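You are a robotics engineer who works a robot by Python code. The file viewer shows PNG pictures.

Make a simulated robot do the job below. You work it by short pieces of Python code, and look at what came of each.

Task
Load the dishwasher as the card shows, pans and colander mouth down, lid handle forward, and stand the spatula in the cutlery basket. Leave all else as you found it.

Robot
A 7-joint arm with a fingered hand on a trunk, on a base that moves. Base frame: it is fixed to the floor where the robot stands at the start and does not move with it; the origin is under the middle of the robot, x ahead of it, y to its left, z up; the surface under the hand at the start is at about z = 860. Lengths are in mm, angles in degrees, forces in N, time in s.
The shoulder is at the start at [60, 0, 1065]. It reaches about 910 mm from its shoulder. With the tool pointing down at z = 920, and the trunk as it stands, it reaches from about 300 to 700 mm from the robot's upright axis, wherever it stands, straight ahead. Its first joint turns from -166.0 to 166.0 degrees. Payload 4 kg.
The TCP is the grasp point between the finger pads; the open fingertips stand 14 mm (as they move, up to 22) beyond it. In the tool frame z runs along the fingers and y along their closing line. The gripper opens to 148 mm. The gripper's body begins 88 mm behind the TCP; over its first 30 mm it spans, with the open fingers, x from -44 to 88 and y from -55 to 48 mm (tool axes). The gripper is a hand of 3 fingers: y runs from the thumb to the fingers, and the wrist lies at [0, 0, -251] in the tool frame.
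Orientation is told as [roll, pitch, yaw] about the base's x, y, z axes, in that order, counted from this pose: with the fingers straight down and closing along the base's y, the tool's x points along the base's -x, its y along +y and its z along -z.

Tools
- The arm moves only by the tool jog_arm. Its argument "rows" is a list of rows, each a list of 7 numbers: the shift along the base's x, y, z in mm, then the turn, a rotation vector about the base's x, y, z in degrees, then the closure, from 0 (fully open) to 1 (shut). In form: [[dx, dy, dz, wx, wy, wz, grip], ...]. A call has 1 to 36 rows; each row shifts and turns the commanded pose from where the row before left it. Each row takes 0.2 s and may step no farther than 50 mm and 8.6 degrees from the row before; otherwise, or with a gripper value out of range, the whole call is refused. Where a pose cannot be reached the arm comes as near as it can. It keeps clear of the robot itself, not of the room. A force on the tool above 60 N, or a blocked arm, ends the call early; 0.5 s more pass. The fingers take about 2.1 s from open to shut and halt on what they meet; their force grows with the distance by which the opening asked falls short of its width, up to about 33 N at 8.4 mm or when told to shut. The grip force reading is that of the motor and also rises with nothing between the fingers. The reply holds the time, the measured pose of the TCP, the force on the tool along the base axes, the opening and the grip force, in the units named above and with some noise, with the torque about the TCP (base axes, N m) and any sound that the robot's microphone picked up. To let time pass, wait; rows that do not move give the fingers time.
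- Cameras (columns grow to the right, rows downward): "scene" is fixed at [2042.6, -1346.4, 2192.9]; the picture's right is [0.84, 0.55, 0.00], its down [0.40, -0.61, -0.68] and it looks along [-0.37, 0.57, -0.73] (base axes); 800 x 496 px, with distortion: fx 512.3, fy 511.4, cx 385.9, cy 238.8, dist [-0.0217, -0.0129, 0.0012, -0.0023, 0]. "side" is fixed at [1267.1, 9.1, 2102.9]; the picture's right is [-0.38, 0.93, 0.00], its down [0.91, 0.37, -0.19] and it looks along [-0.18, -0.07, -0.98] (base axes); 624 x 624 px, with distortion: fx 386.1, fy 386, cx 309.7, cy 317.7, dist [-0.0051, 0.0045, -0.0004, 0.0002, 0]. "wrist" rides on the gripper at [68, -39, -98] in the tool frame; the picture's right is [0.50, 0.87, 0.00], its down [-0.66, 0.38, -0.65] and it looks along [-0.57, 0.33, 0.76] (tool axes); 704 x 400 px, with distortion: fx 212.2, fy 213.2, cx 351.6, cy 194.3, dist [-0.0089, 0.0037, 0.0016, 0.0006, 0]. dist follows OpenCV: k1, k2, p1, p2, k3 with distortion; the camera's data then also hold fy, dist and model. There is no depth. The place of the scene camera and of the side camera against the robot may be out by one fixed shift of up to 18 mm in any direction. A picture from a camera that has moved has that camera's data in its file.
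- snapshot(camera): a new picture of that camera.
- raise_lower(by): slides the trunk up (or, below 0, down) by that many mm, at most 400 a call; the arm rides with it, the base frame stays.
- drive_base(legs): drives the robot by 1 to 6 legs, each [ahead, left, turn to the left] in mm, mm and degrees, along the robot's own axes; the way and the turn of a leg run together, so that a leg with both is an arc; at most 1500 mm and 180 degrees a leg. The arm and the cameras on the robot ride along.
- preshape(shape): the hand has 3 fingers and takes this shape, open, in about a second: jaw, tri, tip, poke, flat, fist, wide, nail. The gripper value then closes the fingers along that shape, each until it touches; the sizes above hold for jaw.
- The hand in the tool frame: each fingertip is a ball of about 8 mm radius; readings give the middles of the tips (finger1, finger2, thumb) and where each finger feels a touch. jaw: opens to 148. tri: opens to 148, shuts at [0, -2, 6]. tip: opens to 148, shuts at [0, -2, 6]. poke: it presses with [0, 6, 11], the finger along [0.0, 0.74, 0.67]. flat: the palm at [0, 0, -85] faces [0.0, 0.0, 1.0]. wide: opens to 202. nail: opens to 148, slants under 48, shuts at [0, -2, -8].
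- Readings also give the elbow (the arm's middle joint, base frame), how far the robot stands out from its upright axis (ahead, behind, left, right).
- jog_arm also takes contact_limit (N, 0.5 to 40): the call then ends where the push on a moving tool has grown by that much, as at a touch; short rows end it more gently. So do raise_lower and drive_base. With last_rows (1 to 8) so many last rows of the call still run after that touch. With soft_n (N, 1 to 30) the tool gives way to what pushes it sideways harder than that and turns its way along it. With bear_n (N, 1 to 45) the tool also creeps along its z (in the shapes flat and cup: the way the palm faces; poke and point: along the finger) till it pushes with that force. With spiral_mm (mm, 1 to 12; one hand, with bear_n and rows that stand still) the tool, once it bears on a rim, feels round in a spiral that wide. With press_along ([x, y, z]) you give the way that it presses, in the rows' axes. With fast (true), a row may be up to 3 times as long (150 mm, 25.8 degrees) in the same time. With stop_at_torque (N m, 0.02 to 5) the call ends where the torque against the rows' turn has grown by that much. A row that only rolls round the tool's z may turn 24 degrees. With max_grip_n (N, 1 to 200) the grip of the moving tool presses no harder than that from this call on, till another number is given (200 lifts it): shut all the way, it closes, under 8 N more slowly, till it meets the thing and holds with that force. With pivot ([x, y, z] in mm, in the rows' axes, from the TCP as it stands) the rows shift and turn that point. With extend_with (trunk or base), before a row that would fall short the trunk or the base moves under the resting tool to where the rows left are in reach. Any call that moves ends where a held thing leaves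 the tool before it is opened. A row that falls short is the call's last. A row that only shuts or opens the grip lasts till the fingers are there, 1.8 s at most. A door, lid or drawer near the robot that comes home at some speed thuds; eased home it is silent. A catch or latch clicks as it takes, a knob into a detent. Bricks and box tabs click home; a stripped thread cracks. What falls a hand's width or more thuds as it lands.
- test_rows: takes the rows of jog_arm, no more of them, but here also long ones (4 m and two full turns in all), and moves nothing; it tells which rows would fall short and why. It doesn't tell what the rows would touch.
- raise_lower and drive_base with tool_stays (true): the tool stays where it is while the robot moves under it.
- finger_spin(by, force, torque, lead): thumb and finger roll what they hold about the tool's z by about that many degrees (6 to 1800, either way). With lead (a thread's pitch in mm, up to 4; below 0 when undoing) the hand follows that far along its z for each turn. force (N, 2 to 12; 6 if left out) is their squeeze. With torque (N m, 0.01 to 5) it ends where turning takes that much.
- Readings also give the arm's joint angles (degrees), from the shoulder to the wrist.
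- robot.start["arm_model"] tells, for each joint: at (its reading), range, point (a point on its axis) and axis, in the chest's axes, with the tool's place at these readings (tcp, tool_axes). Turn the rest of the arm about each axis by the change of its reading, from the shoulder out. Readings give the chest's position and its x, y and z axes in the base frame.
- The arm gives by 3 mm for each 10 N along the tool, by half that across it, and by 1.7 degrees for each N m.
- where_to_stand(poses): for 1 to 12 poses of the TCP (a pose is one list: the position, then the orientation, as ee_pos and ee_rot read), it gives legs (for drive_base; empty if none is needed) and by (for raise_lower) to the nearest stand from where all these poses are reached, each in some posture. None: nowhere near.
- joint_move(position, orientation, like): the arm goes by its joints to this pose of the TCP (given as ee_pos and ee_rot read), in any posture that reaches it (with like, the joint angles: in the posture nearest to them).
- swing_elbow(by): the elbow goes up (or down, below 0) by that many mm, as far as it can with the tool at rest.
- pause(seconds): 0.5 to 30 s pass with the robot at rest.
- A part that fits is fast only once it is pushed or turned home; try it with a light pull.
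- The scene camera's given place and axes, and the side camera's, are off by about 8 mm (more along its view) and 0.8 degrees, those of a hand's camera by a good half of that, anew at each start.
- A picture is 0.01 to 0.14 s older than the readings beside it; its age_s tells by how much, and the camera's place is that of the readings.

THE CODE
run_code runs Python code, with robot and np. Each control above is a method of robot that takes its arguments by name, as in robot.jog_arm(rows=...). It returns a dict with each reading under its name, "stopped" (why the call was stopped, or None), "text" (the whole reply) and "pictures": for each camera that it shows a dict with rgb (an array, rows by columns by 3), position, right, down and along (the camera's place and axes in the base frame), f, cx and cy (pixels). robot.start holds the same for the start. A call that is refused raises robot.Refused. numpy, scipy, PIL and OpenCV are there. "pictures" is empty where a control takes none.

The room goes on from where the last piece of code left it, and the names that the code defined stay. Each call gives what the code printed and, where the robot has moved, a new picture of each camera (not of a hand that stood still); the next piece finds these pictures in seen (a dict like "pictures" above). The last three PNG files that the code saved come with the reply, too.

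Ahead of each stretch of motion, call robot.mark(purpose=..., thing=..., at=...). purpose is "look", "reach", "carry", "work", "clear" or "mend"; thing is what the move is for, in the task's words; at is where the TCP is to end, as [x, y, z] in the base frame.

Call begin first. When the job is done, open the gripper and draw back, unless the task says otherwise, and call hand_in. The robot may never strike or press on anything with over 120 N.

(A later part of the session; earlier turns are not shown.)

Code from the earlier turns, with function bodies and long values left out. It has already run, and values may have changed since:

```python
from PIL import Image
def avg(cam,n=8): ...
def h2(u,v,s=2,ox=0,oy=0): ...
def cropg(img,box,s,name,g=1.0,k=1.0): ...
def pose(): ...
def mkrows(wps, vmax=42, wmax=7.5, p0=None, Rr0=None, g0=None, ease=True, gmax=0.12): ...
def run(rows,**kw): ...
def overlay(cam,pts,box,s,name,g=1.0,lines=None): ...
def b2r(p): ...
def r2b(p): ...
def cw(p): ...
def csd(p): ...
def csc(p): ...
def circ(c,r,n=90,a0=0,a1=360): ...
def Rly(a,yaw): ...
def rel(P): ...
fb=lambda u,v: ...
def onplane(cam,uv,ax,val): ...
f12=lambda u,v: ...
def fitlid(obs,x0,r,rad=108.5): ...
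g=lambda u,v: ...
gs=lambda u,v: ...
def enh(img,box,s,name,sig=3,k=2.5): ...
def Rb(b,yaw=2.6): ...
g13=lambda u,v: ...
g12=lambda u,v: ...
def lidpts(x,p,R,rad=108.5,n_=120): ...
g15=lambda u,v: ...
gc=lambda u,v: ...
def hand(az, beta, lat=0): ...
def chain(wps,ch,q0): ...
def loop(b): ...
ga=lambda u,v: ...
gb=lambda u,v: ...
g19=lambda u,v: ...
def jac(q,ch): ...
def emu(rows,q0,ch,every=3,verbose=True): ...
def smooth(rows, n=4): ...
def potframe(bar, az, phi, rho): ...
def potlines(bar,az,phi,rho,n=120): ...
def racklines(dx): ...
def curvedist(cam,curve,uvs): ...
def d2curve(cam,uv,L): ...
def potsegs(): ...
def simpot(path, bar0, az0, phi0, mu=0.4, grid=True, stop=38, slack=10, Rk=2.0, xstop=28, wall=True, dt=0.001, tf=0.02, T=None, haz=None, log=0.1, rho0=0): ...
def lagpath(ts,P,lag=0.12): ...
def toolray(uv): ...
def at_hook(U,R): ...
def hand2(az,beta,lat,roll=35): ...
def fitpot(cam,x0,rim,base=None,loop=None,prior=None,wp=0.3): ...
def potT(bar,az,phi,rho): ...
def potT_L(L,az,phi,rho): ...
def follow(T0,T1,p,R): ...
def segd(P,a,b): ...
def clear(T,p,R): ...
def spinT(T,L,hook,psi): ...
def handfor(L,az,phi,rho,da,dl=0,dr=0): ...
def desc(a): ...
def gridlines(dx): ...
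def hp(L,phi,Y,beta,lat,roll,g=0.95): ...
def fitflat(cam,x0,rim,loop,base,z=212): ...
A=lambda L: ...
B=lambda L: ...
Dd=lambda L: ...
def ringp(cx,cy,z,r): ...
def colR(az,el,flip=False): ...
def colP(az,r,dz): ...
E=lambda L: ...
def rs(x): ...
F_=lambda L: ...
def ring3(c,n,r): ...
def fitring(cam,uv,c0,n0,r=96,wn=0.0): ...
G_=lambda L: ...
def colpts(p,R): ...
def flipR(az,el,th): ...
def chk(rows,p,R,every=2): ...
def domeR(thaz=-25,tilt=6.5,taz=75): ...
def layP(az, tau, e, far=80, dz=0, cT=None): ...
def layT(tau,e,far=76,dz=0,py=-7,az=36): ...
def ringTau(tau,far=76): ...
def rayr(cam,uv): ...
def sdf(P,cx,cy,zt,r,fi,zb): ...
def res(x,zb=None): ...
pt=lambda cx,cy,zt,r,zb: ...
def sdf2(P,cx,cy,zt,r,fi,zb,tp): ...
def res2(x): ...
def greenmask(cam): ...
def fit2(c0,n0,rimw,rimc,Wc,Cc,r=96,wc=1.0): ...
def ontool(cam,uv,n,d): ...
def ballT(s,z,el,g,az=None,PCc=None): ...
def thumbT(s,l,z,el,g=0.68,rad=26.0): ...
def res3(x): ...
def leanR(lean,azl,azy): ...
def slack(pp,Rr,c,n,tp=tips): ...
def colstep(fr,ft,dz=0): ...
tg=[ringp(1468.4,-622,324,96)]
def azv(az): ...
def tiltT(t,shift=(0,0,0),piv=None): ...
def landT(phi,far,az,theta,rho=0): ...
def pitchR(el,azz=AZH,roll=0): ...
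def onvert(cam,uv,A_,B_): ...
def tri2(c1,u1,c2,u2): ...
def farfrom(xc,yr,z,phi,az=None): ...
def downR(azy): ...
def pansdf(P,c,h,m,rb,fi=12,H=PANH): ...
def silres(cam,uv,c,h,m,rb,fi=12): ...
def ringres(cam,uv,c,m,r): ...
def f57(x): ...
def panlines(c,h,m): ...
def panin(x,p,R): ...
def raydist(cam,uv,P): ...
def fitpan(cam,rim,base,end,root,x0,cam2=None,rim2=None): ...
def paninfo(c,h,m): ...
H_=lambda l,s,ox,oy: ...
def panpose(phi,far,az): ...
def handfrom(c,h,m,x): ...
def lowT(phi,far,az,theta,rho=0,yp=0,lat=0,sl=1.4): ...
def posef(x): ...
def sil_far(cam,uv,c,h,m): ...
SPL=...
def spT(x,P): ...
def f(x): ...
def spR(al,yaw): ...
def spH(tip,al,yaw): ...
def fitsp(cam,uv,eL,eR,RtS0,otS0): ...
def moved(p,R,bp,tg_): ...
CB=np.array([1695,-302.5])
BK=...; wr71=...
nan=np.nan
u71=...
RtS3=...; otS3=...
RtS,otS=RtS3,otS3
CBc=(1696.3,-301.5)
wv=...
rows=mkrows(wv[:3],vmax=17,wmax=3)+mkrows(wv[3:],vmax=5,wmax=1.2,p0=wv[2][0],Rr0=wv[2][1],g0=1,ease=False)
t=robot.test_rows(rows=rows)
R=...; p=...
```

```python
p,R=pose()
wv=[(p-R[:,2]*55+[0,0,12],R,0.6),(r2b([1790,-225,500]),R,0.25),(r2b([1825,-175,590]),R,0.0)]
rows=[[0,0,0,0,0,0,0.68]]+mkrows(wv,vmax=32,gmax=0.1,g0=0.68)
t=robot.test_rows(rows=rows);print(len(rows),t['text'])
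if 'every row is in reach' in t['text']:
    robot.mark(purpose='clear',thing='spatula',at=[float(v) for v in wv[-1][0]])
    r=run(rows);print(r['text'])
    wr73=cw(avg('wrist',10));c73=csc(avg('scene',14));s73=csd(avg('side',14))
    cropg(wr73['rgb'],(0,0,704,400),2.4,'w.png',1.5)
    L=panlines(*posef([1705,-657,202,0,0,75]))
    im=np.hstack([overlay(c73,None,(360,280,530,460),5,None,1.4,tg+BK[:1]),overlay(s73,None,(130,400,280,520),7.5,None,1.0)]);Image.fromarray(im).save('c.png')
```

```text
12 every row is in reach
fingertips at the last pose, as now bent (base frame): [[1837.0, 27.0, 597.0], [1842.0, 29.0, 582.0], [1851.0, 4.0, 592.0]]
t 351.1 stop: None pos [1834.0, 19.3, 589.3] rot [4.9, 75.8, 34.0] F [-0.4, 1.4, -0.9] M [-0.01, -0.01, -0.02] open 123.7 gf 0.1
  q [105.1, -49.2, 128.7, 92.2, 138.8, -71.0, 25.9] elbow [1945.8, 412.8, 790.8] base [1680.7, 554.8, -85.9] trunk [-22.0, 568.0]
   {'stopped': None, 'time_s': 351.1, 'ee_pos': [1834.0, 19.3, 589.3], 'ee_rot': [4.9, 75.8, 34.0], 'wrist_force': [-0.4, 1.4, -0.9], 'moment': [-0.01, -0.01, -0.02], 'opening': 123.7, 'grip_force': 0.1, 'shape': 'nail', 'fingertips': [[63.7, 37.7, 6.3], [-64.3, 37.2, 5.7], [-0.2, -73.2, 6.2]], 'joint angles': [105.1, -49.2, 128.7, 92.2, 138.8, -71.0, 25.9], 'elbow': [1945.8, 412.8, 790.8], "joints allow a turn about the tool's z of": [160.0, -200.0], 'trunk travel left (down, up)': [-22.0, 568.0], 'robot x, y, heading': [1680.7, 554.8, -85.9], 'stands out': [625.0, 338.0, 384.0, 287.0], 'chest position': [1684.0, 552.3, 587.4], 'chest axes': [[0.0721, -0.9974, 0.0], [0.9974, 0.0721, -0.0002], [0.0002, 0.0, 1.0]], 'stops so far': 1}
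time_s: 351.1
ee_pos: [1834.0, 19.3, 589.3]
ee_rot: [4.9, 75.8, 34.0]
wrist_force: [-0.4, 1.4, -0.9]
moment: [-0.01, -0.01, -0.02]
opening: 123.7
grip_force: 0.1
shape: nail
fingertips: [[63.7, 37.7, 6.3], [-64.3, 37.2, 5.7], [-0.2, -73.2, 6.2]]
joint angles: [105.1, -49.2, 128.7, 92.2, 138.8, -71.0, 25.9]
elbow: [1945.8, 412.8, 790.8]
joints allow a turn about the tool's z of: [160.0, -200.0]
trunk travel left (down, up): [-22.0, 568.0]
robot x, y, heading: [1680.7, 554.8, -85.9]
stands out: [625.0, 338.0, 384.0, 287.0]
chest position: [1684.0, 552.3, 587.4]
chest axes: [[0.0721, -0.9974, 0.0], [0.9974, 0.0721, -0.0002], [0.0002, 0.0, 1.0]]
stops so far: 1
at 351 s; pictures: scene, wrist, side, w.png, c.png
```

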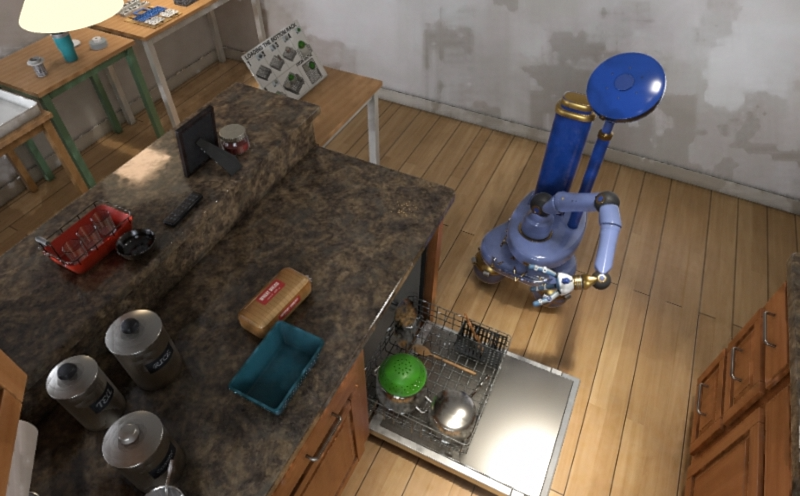

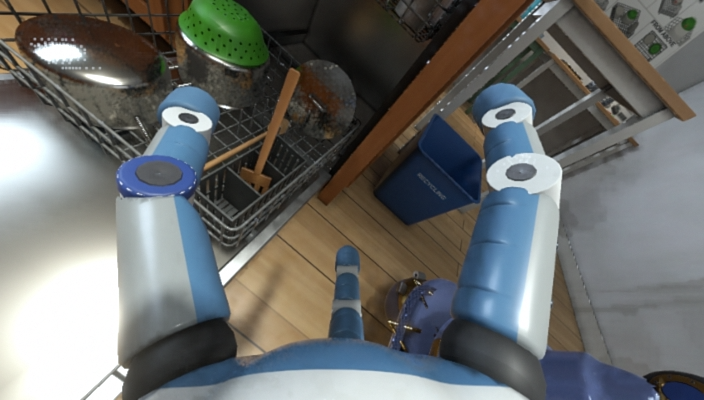

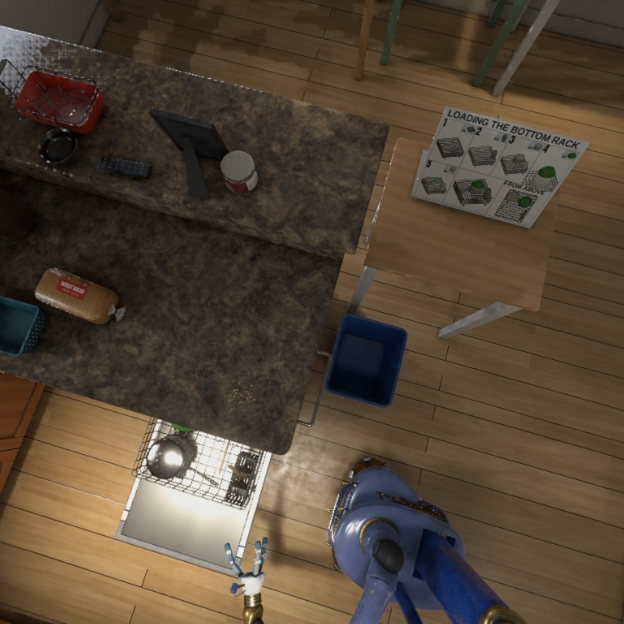

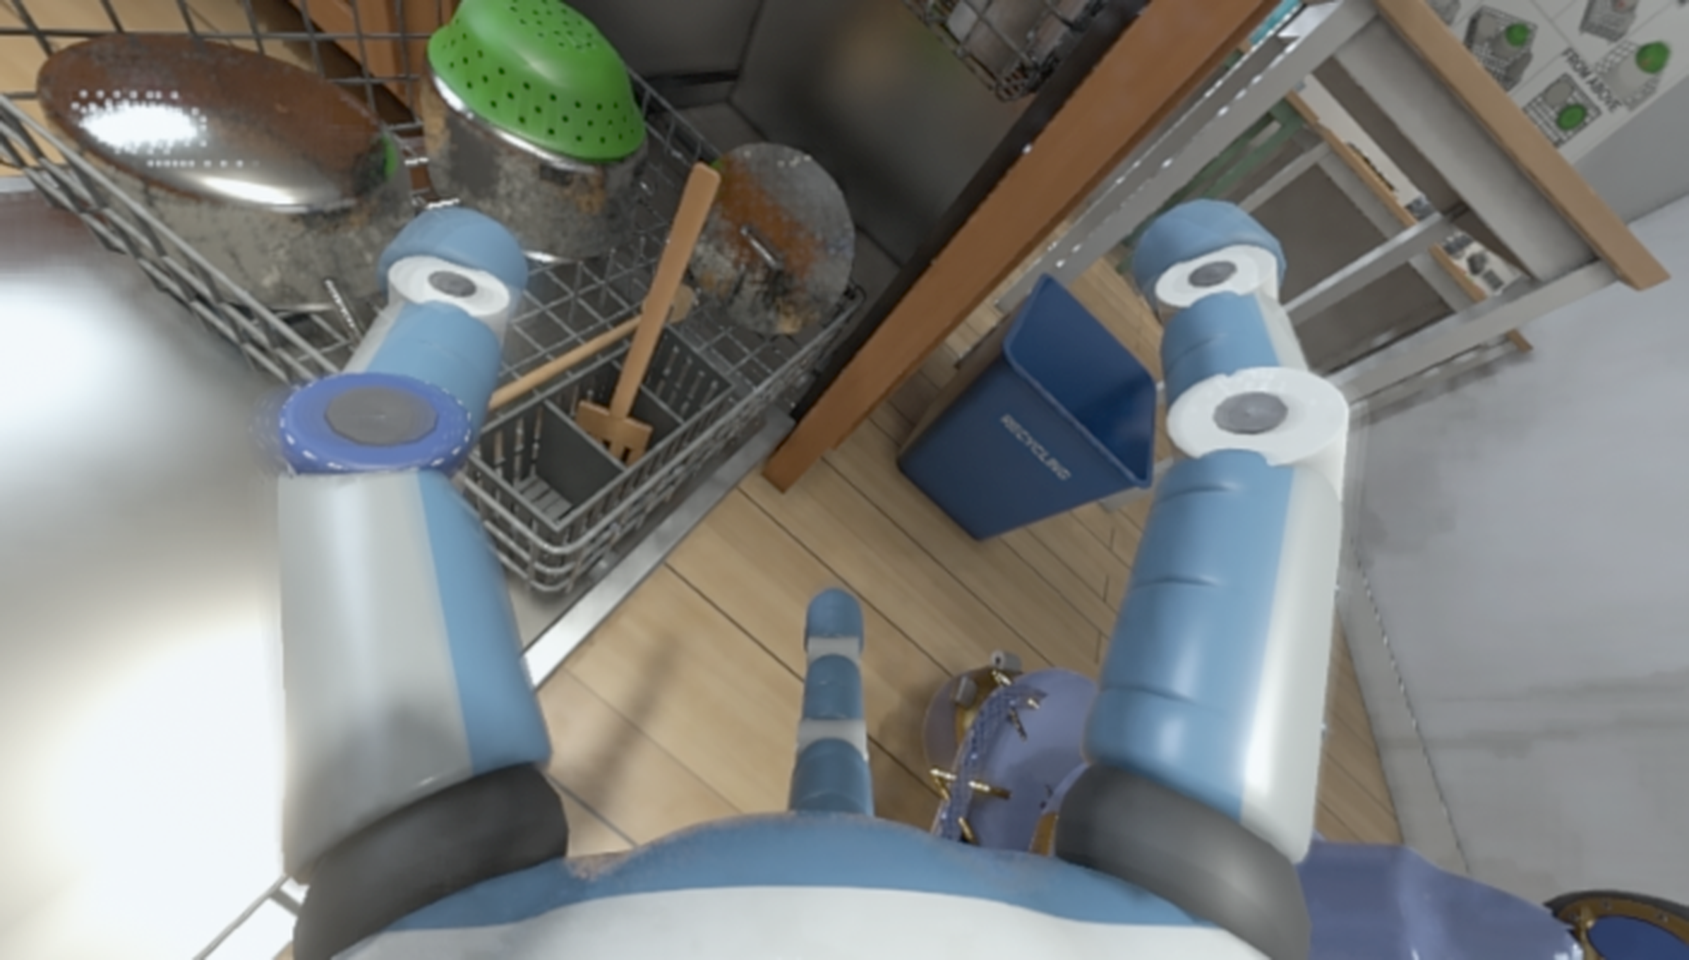

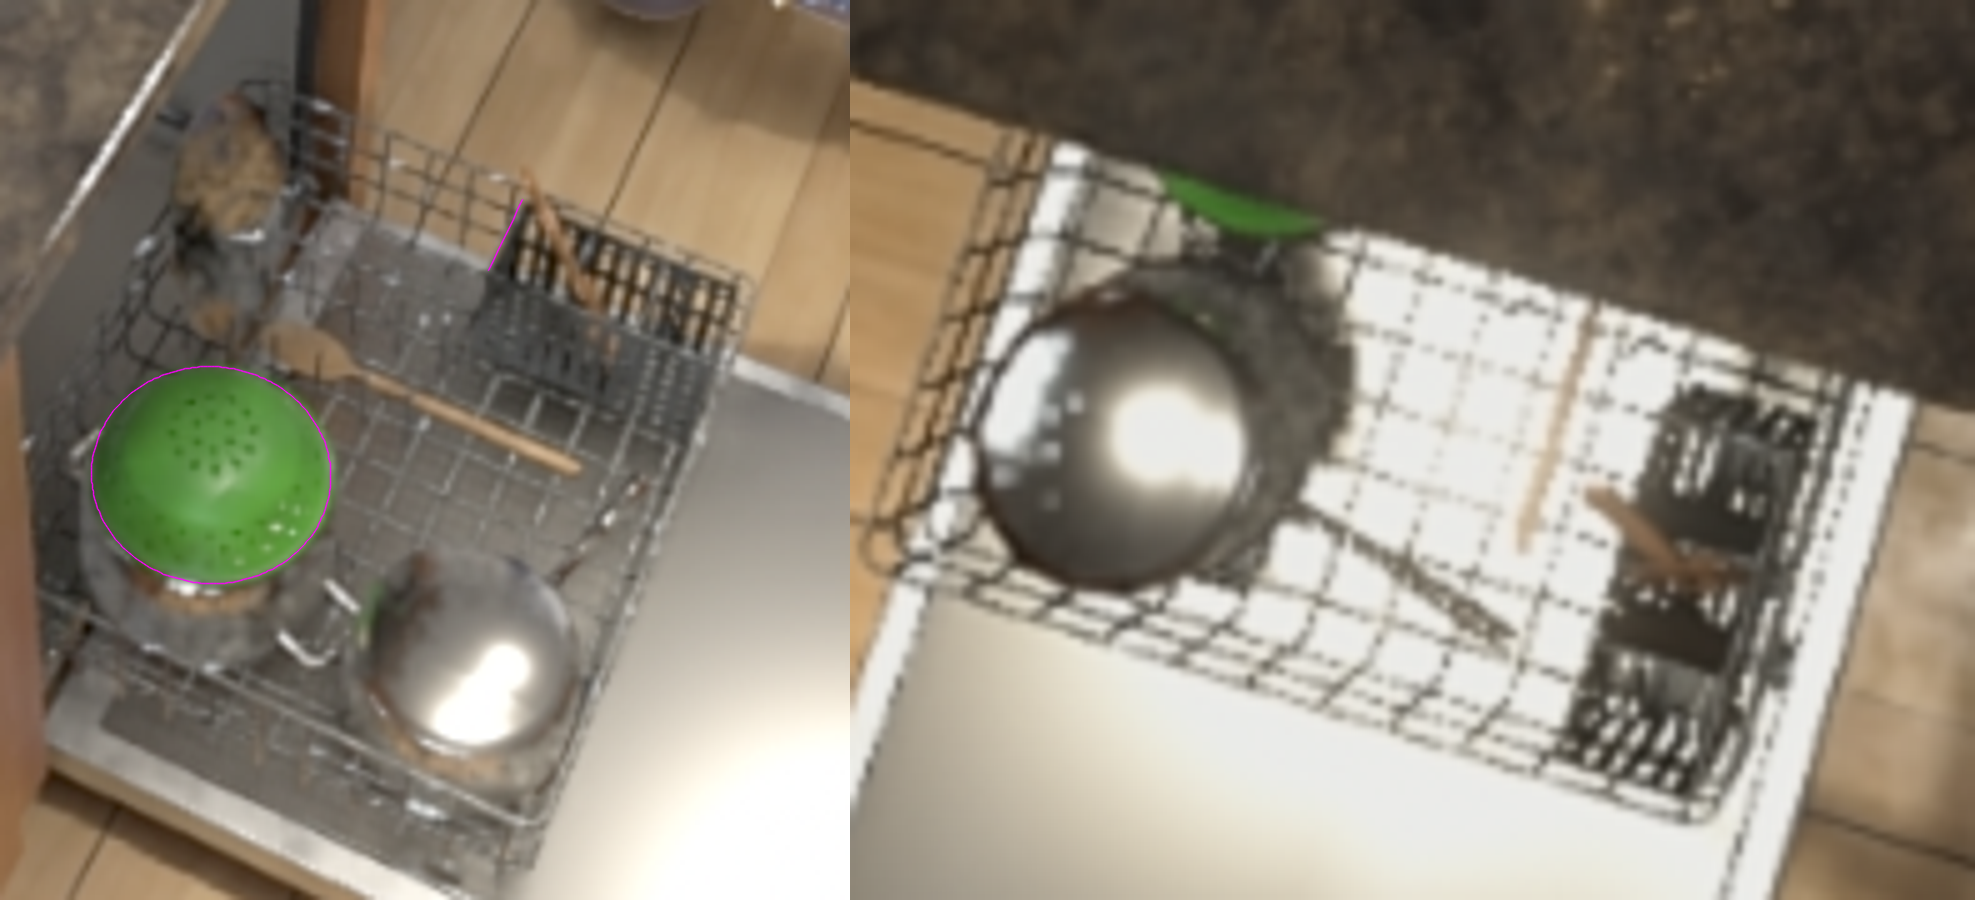

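```python
wr73=cw(avg('wrist',10))
top,e=tri2(wr73,h2(706,169,2.4),c73,h2(524,170,5,360,280));neck,e2=tri2(wr73,h2(618,412,2.4),s73,h2(1680-850,572,7.5,130,400))
d=b2r(top-neck);print(b2r(top).round(),round(e,1),b2r(neck).round(),round(e2,1),'lean',np.degrees(np.arctan2(np.hypot(d[0],d[1]),d[2])).round(1),'len',np.linalg.norm(d).round())
s0=robot.start['pictures']
A0=np.array(s0['scene']['rgb']);A1=c73['rgb'];B0=np.array(s0['side']['rgb']);B1=s73['rgb']
Image.fromarray(np.vstack([A0,A1])).resize((1400,1736),Image.BICUBIC).save('c.png')
Image.fromarray(np.hstack([B0,B1])).resize((1872,936),Image.BICUBIC).save('s.png')
cropg(wr73['rgb'],(220,20,400,220),6,'w.png',1.6)
```

```text
[1613. -347.  482.] 0.9 [1685. -312.  301.] 4.4 lean 23.6 len 198.0
at 351 s; pictures: c.png, s.png, w.png
```

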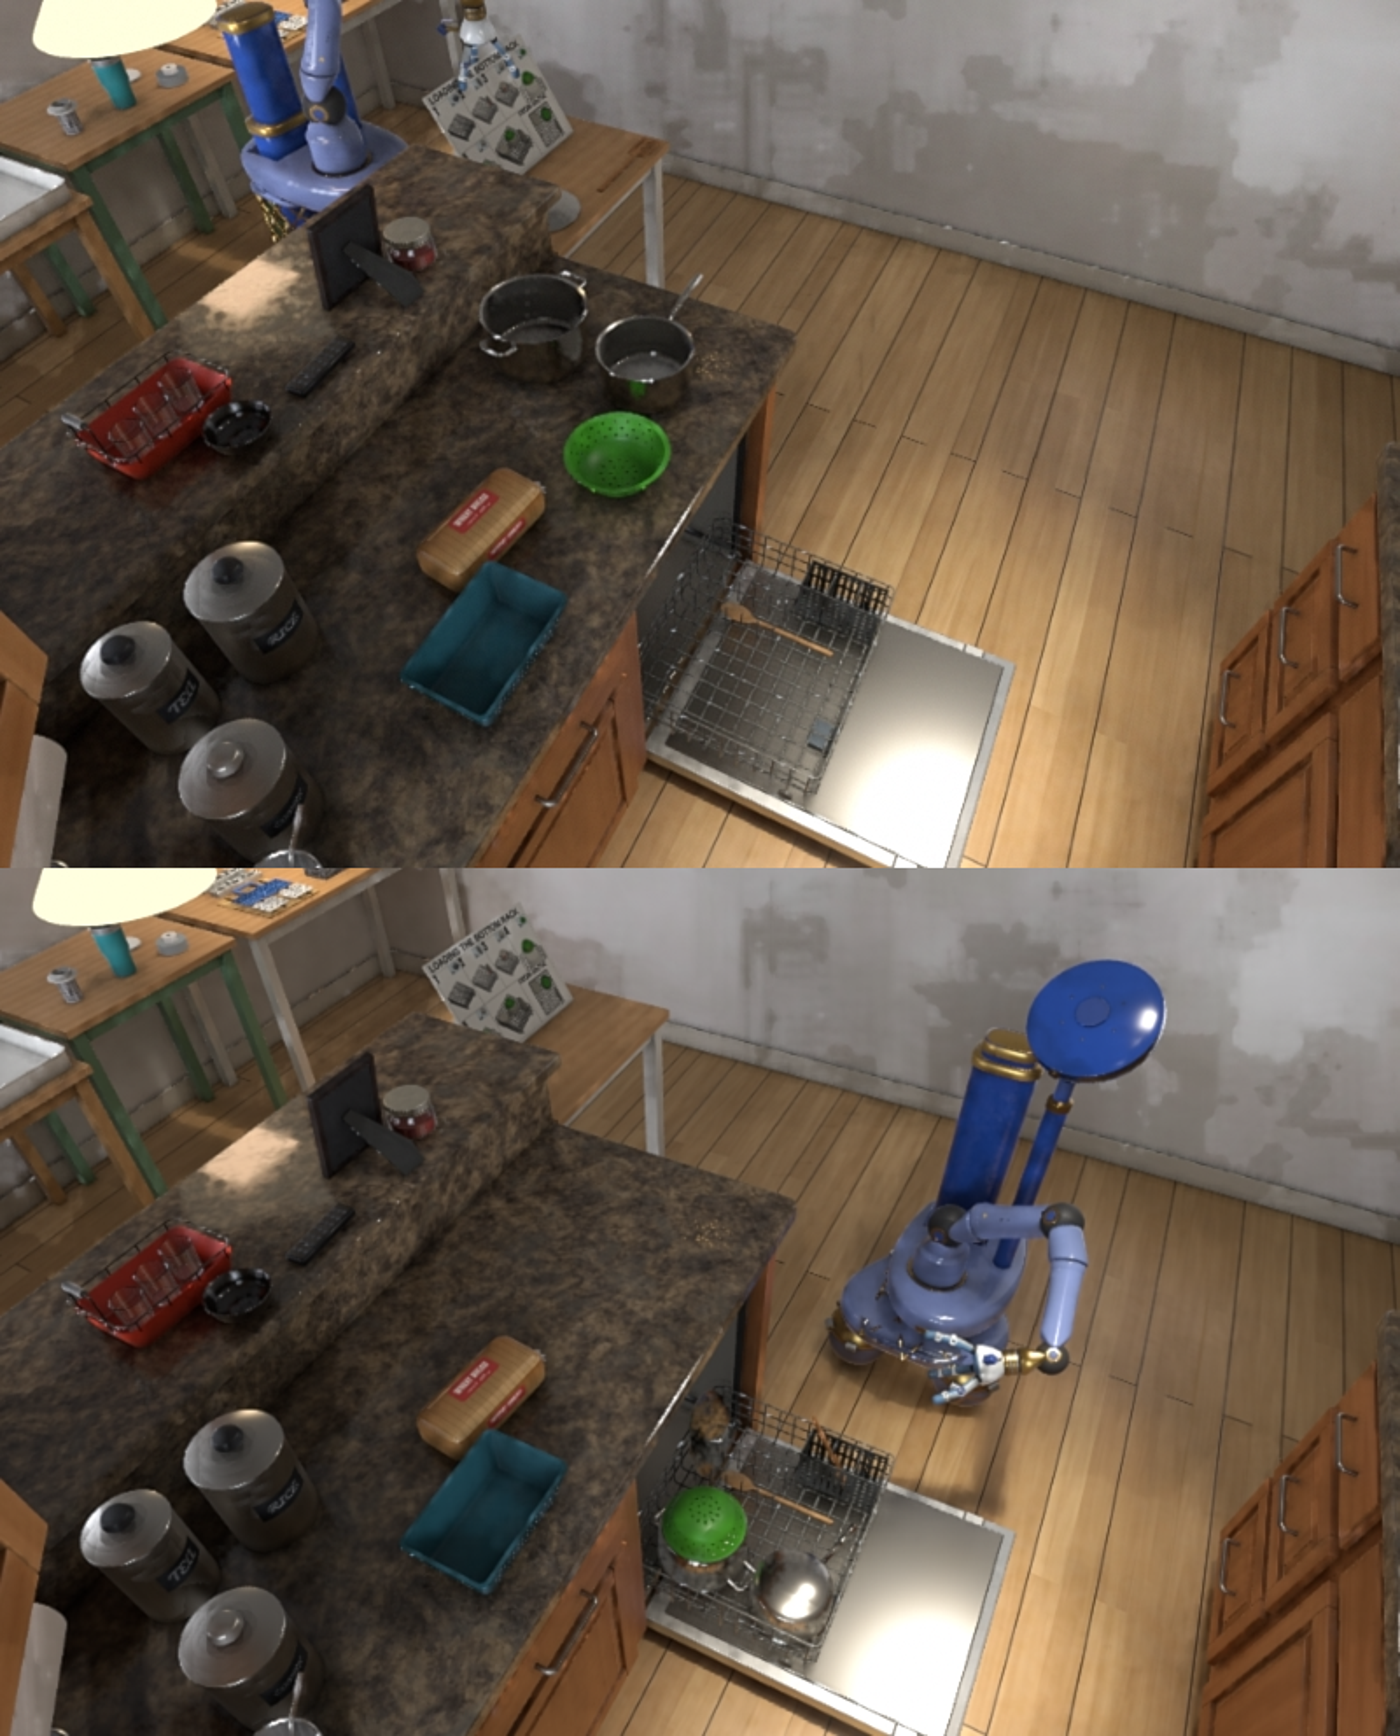

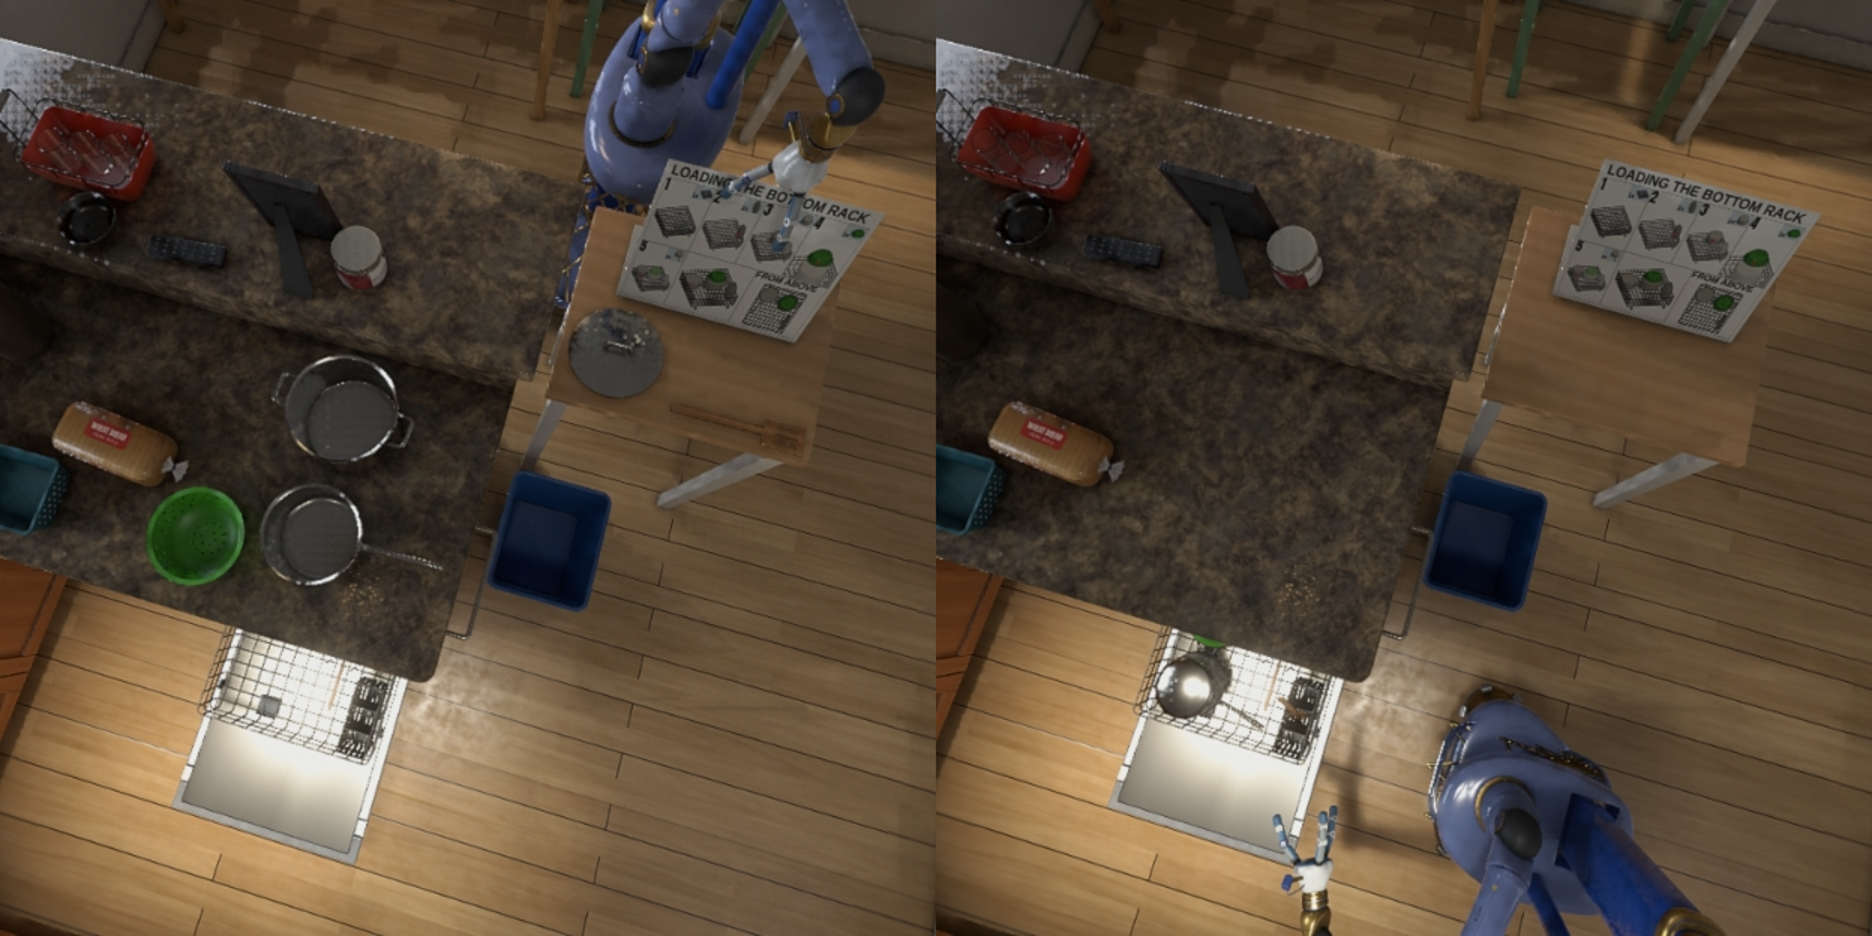

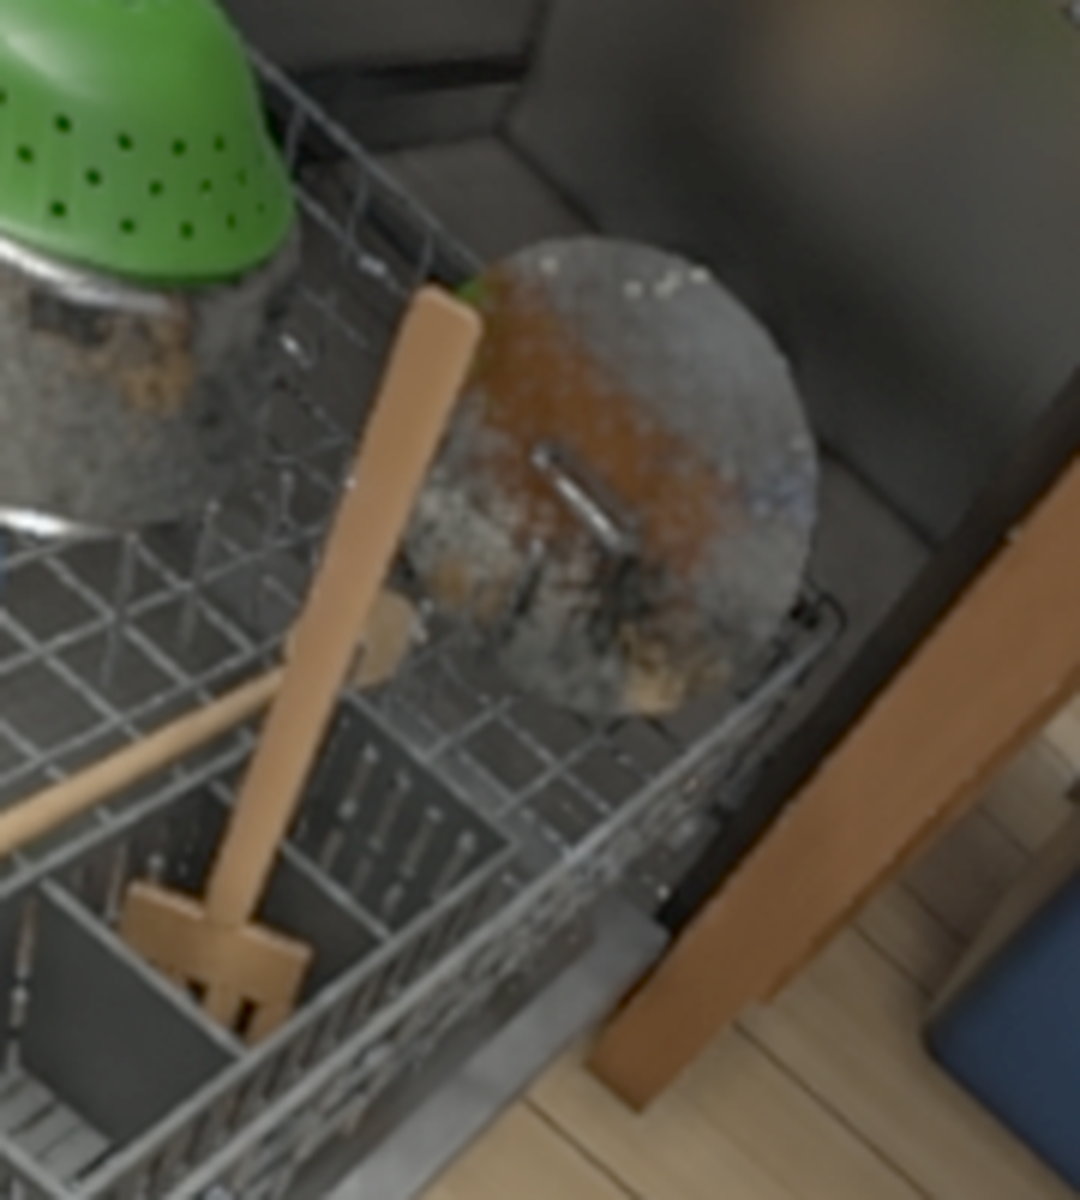

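Request:
hand_in()

```text
Handed in.
```

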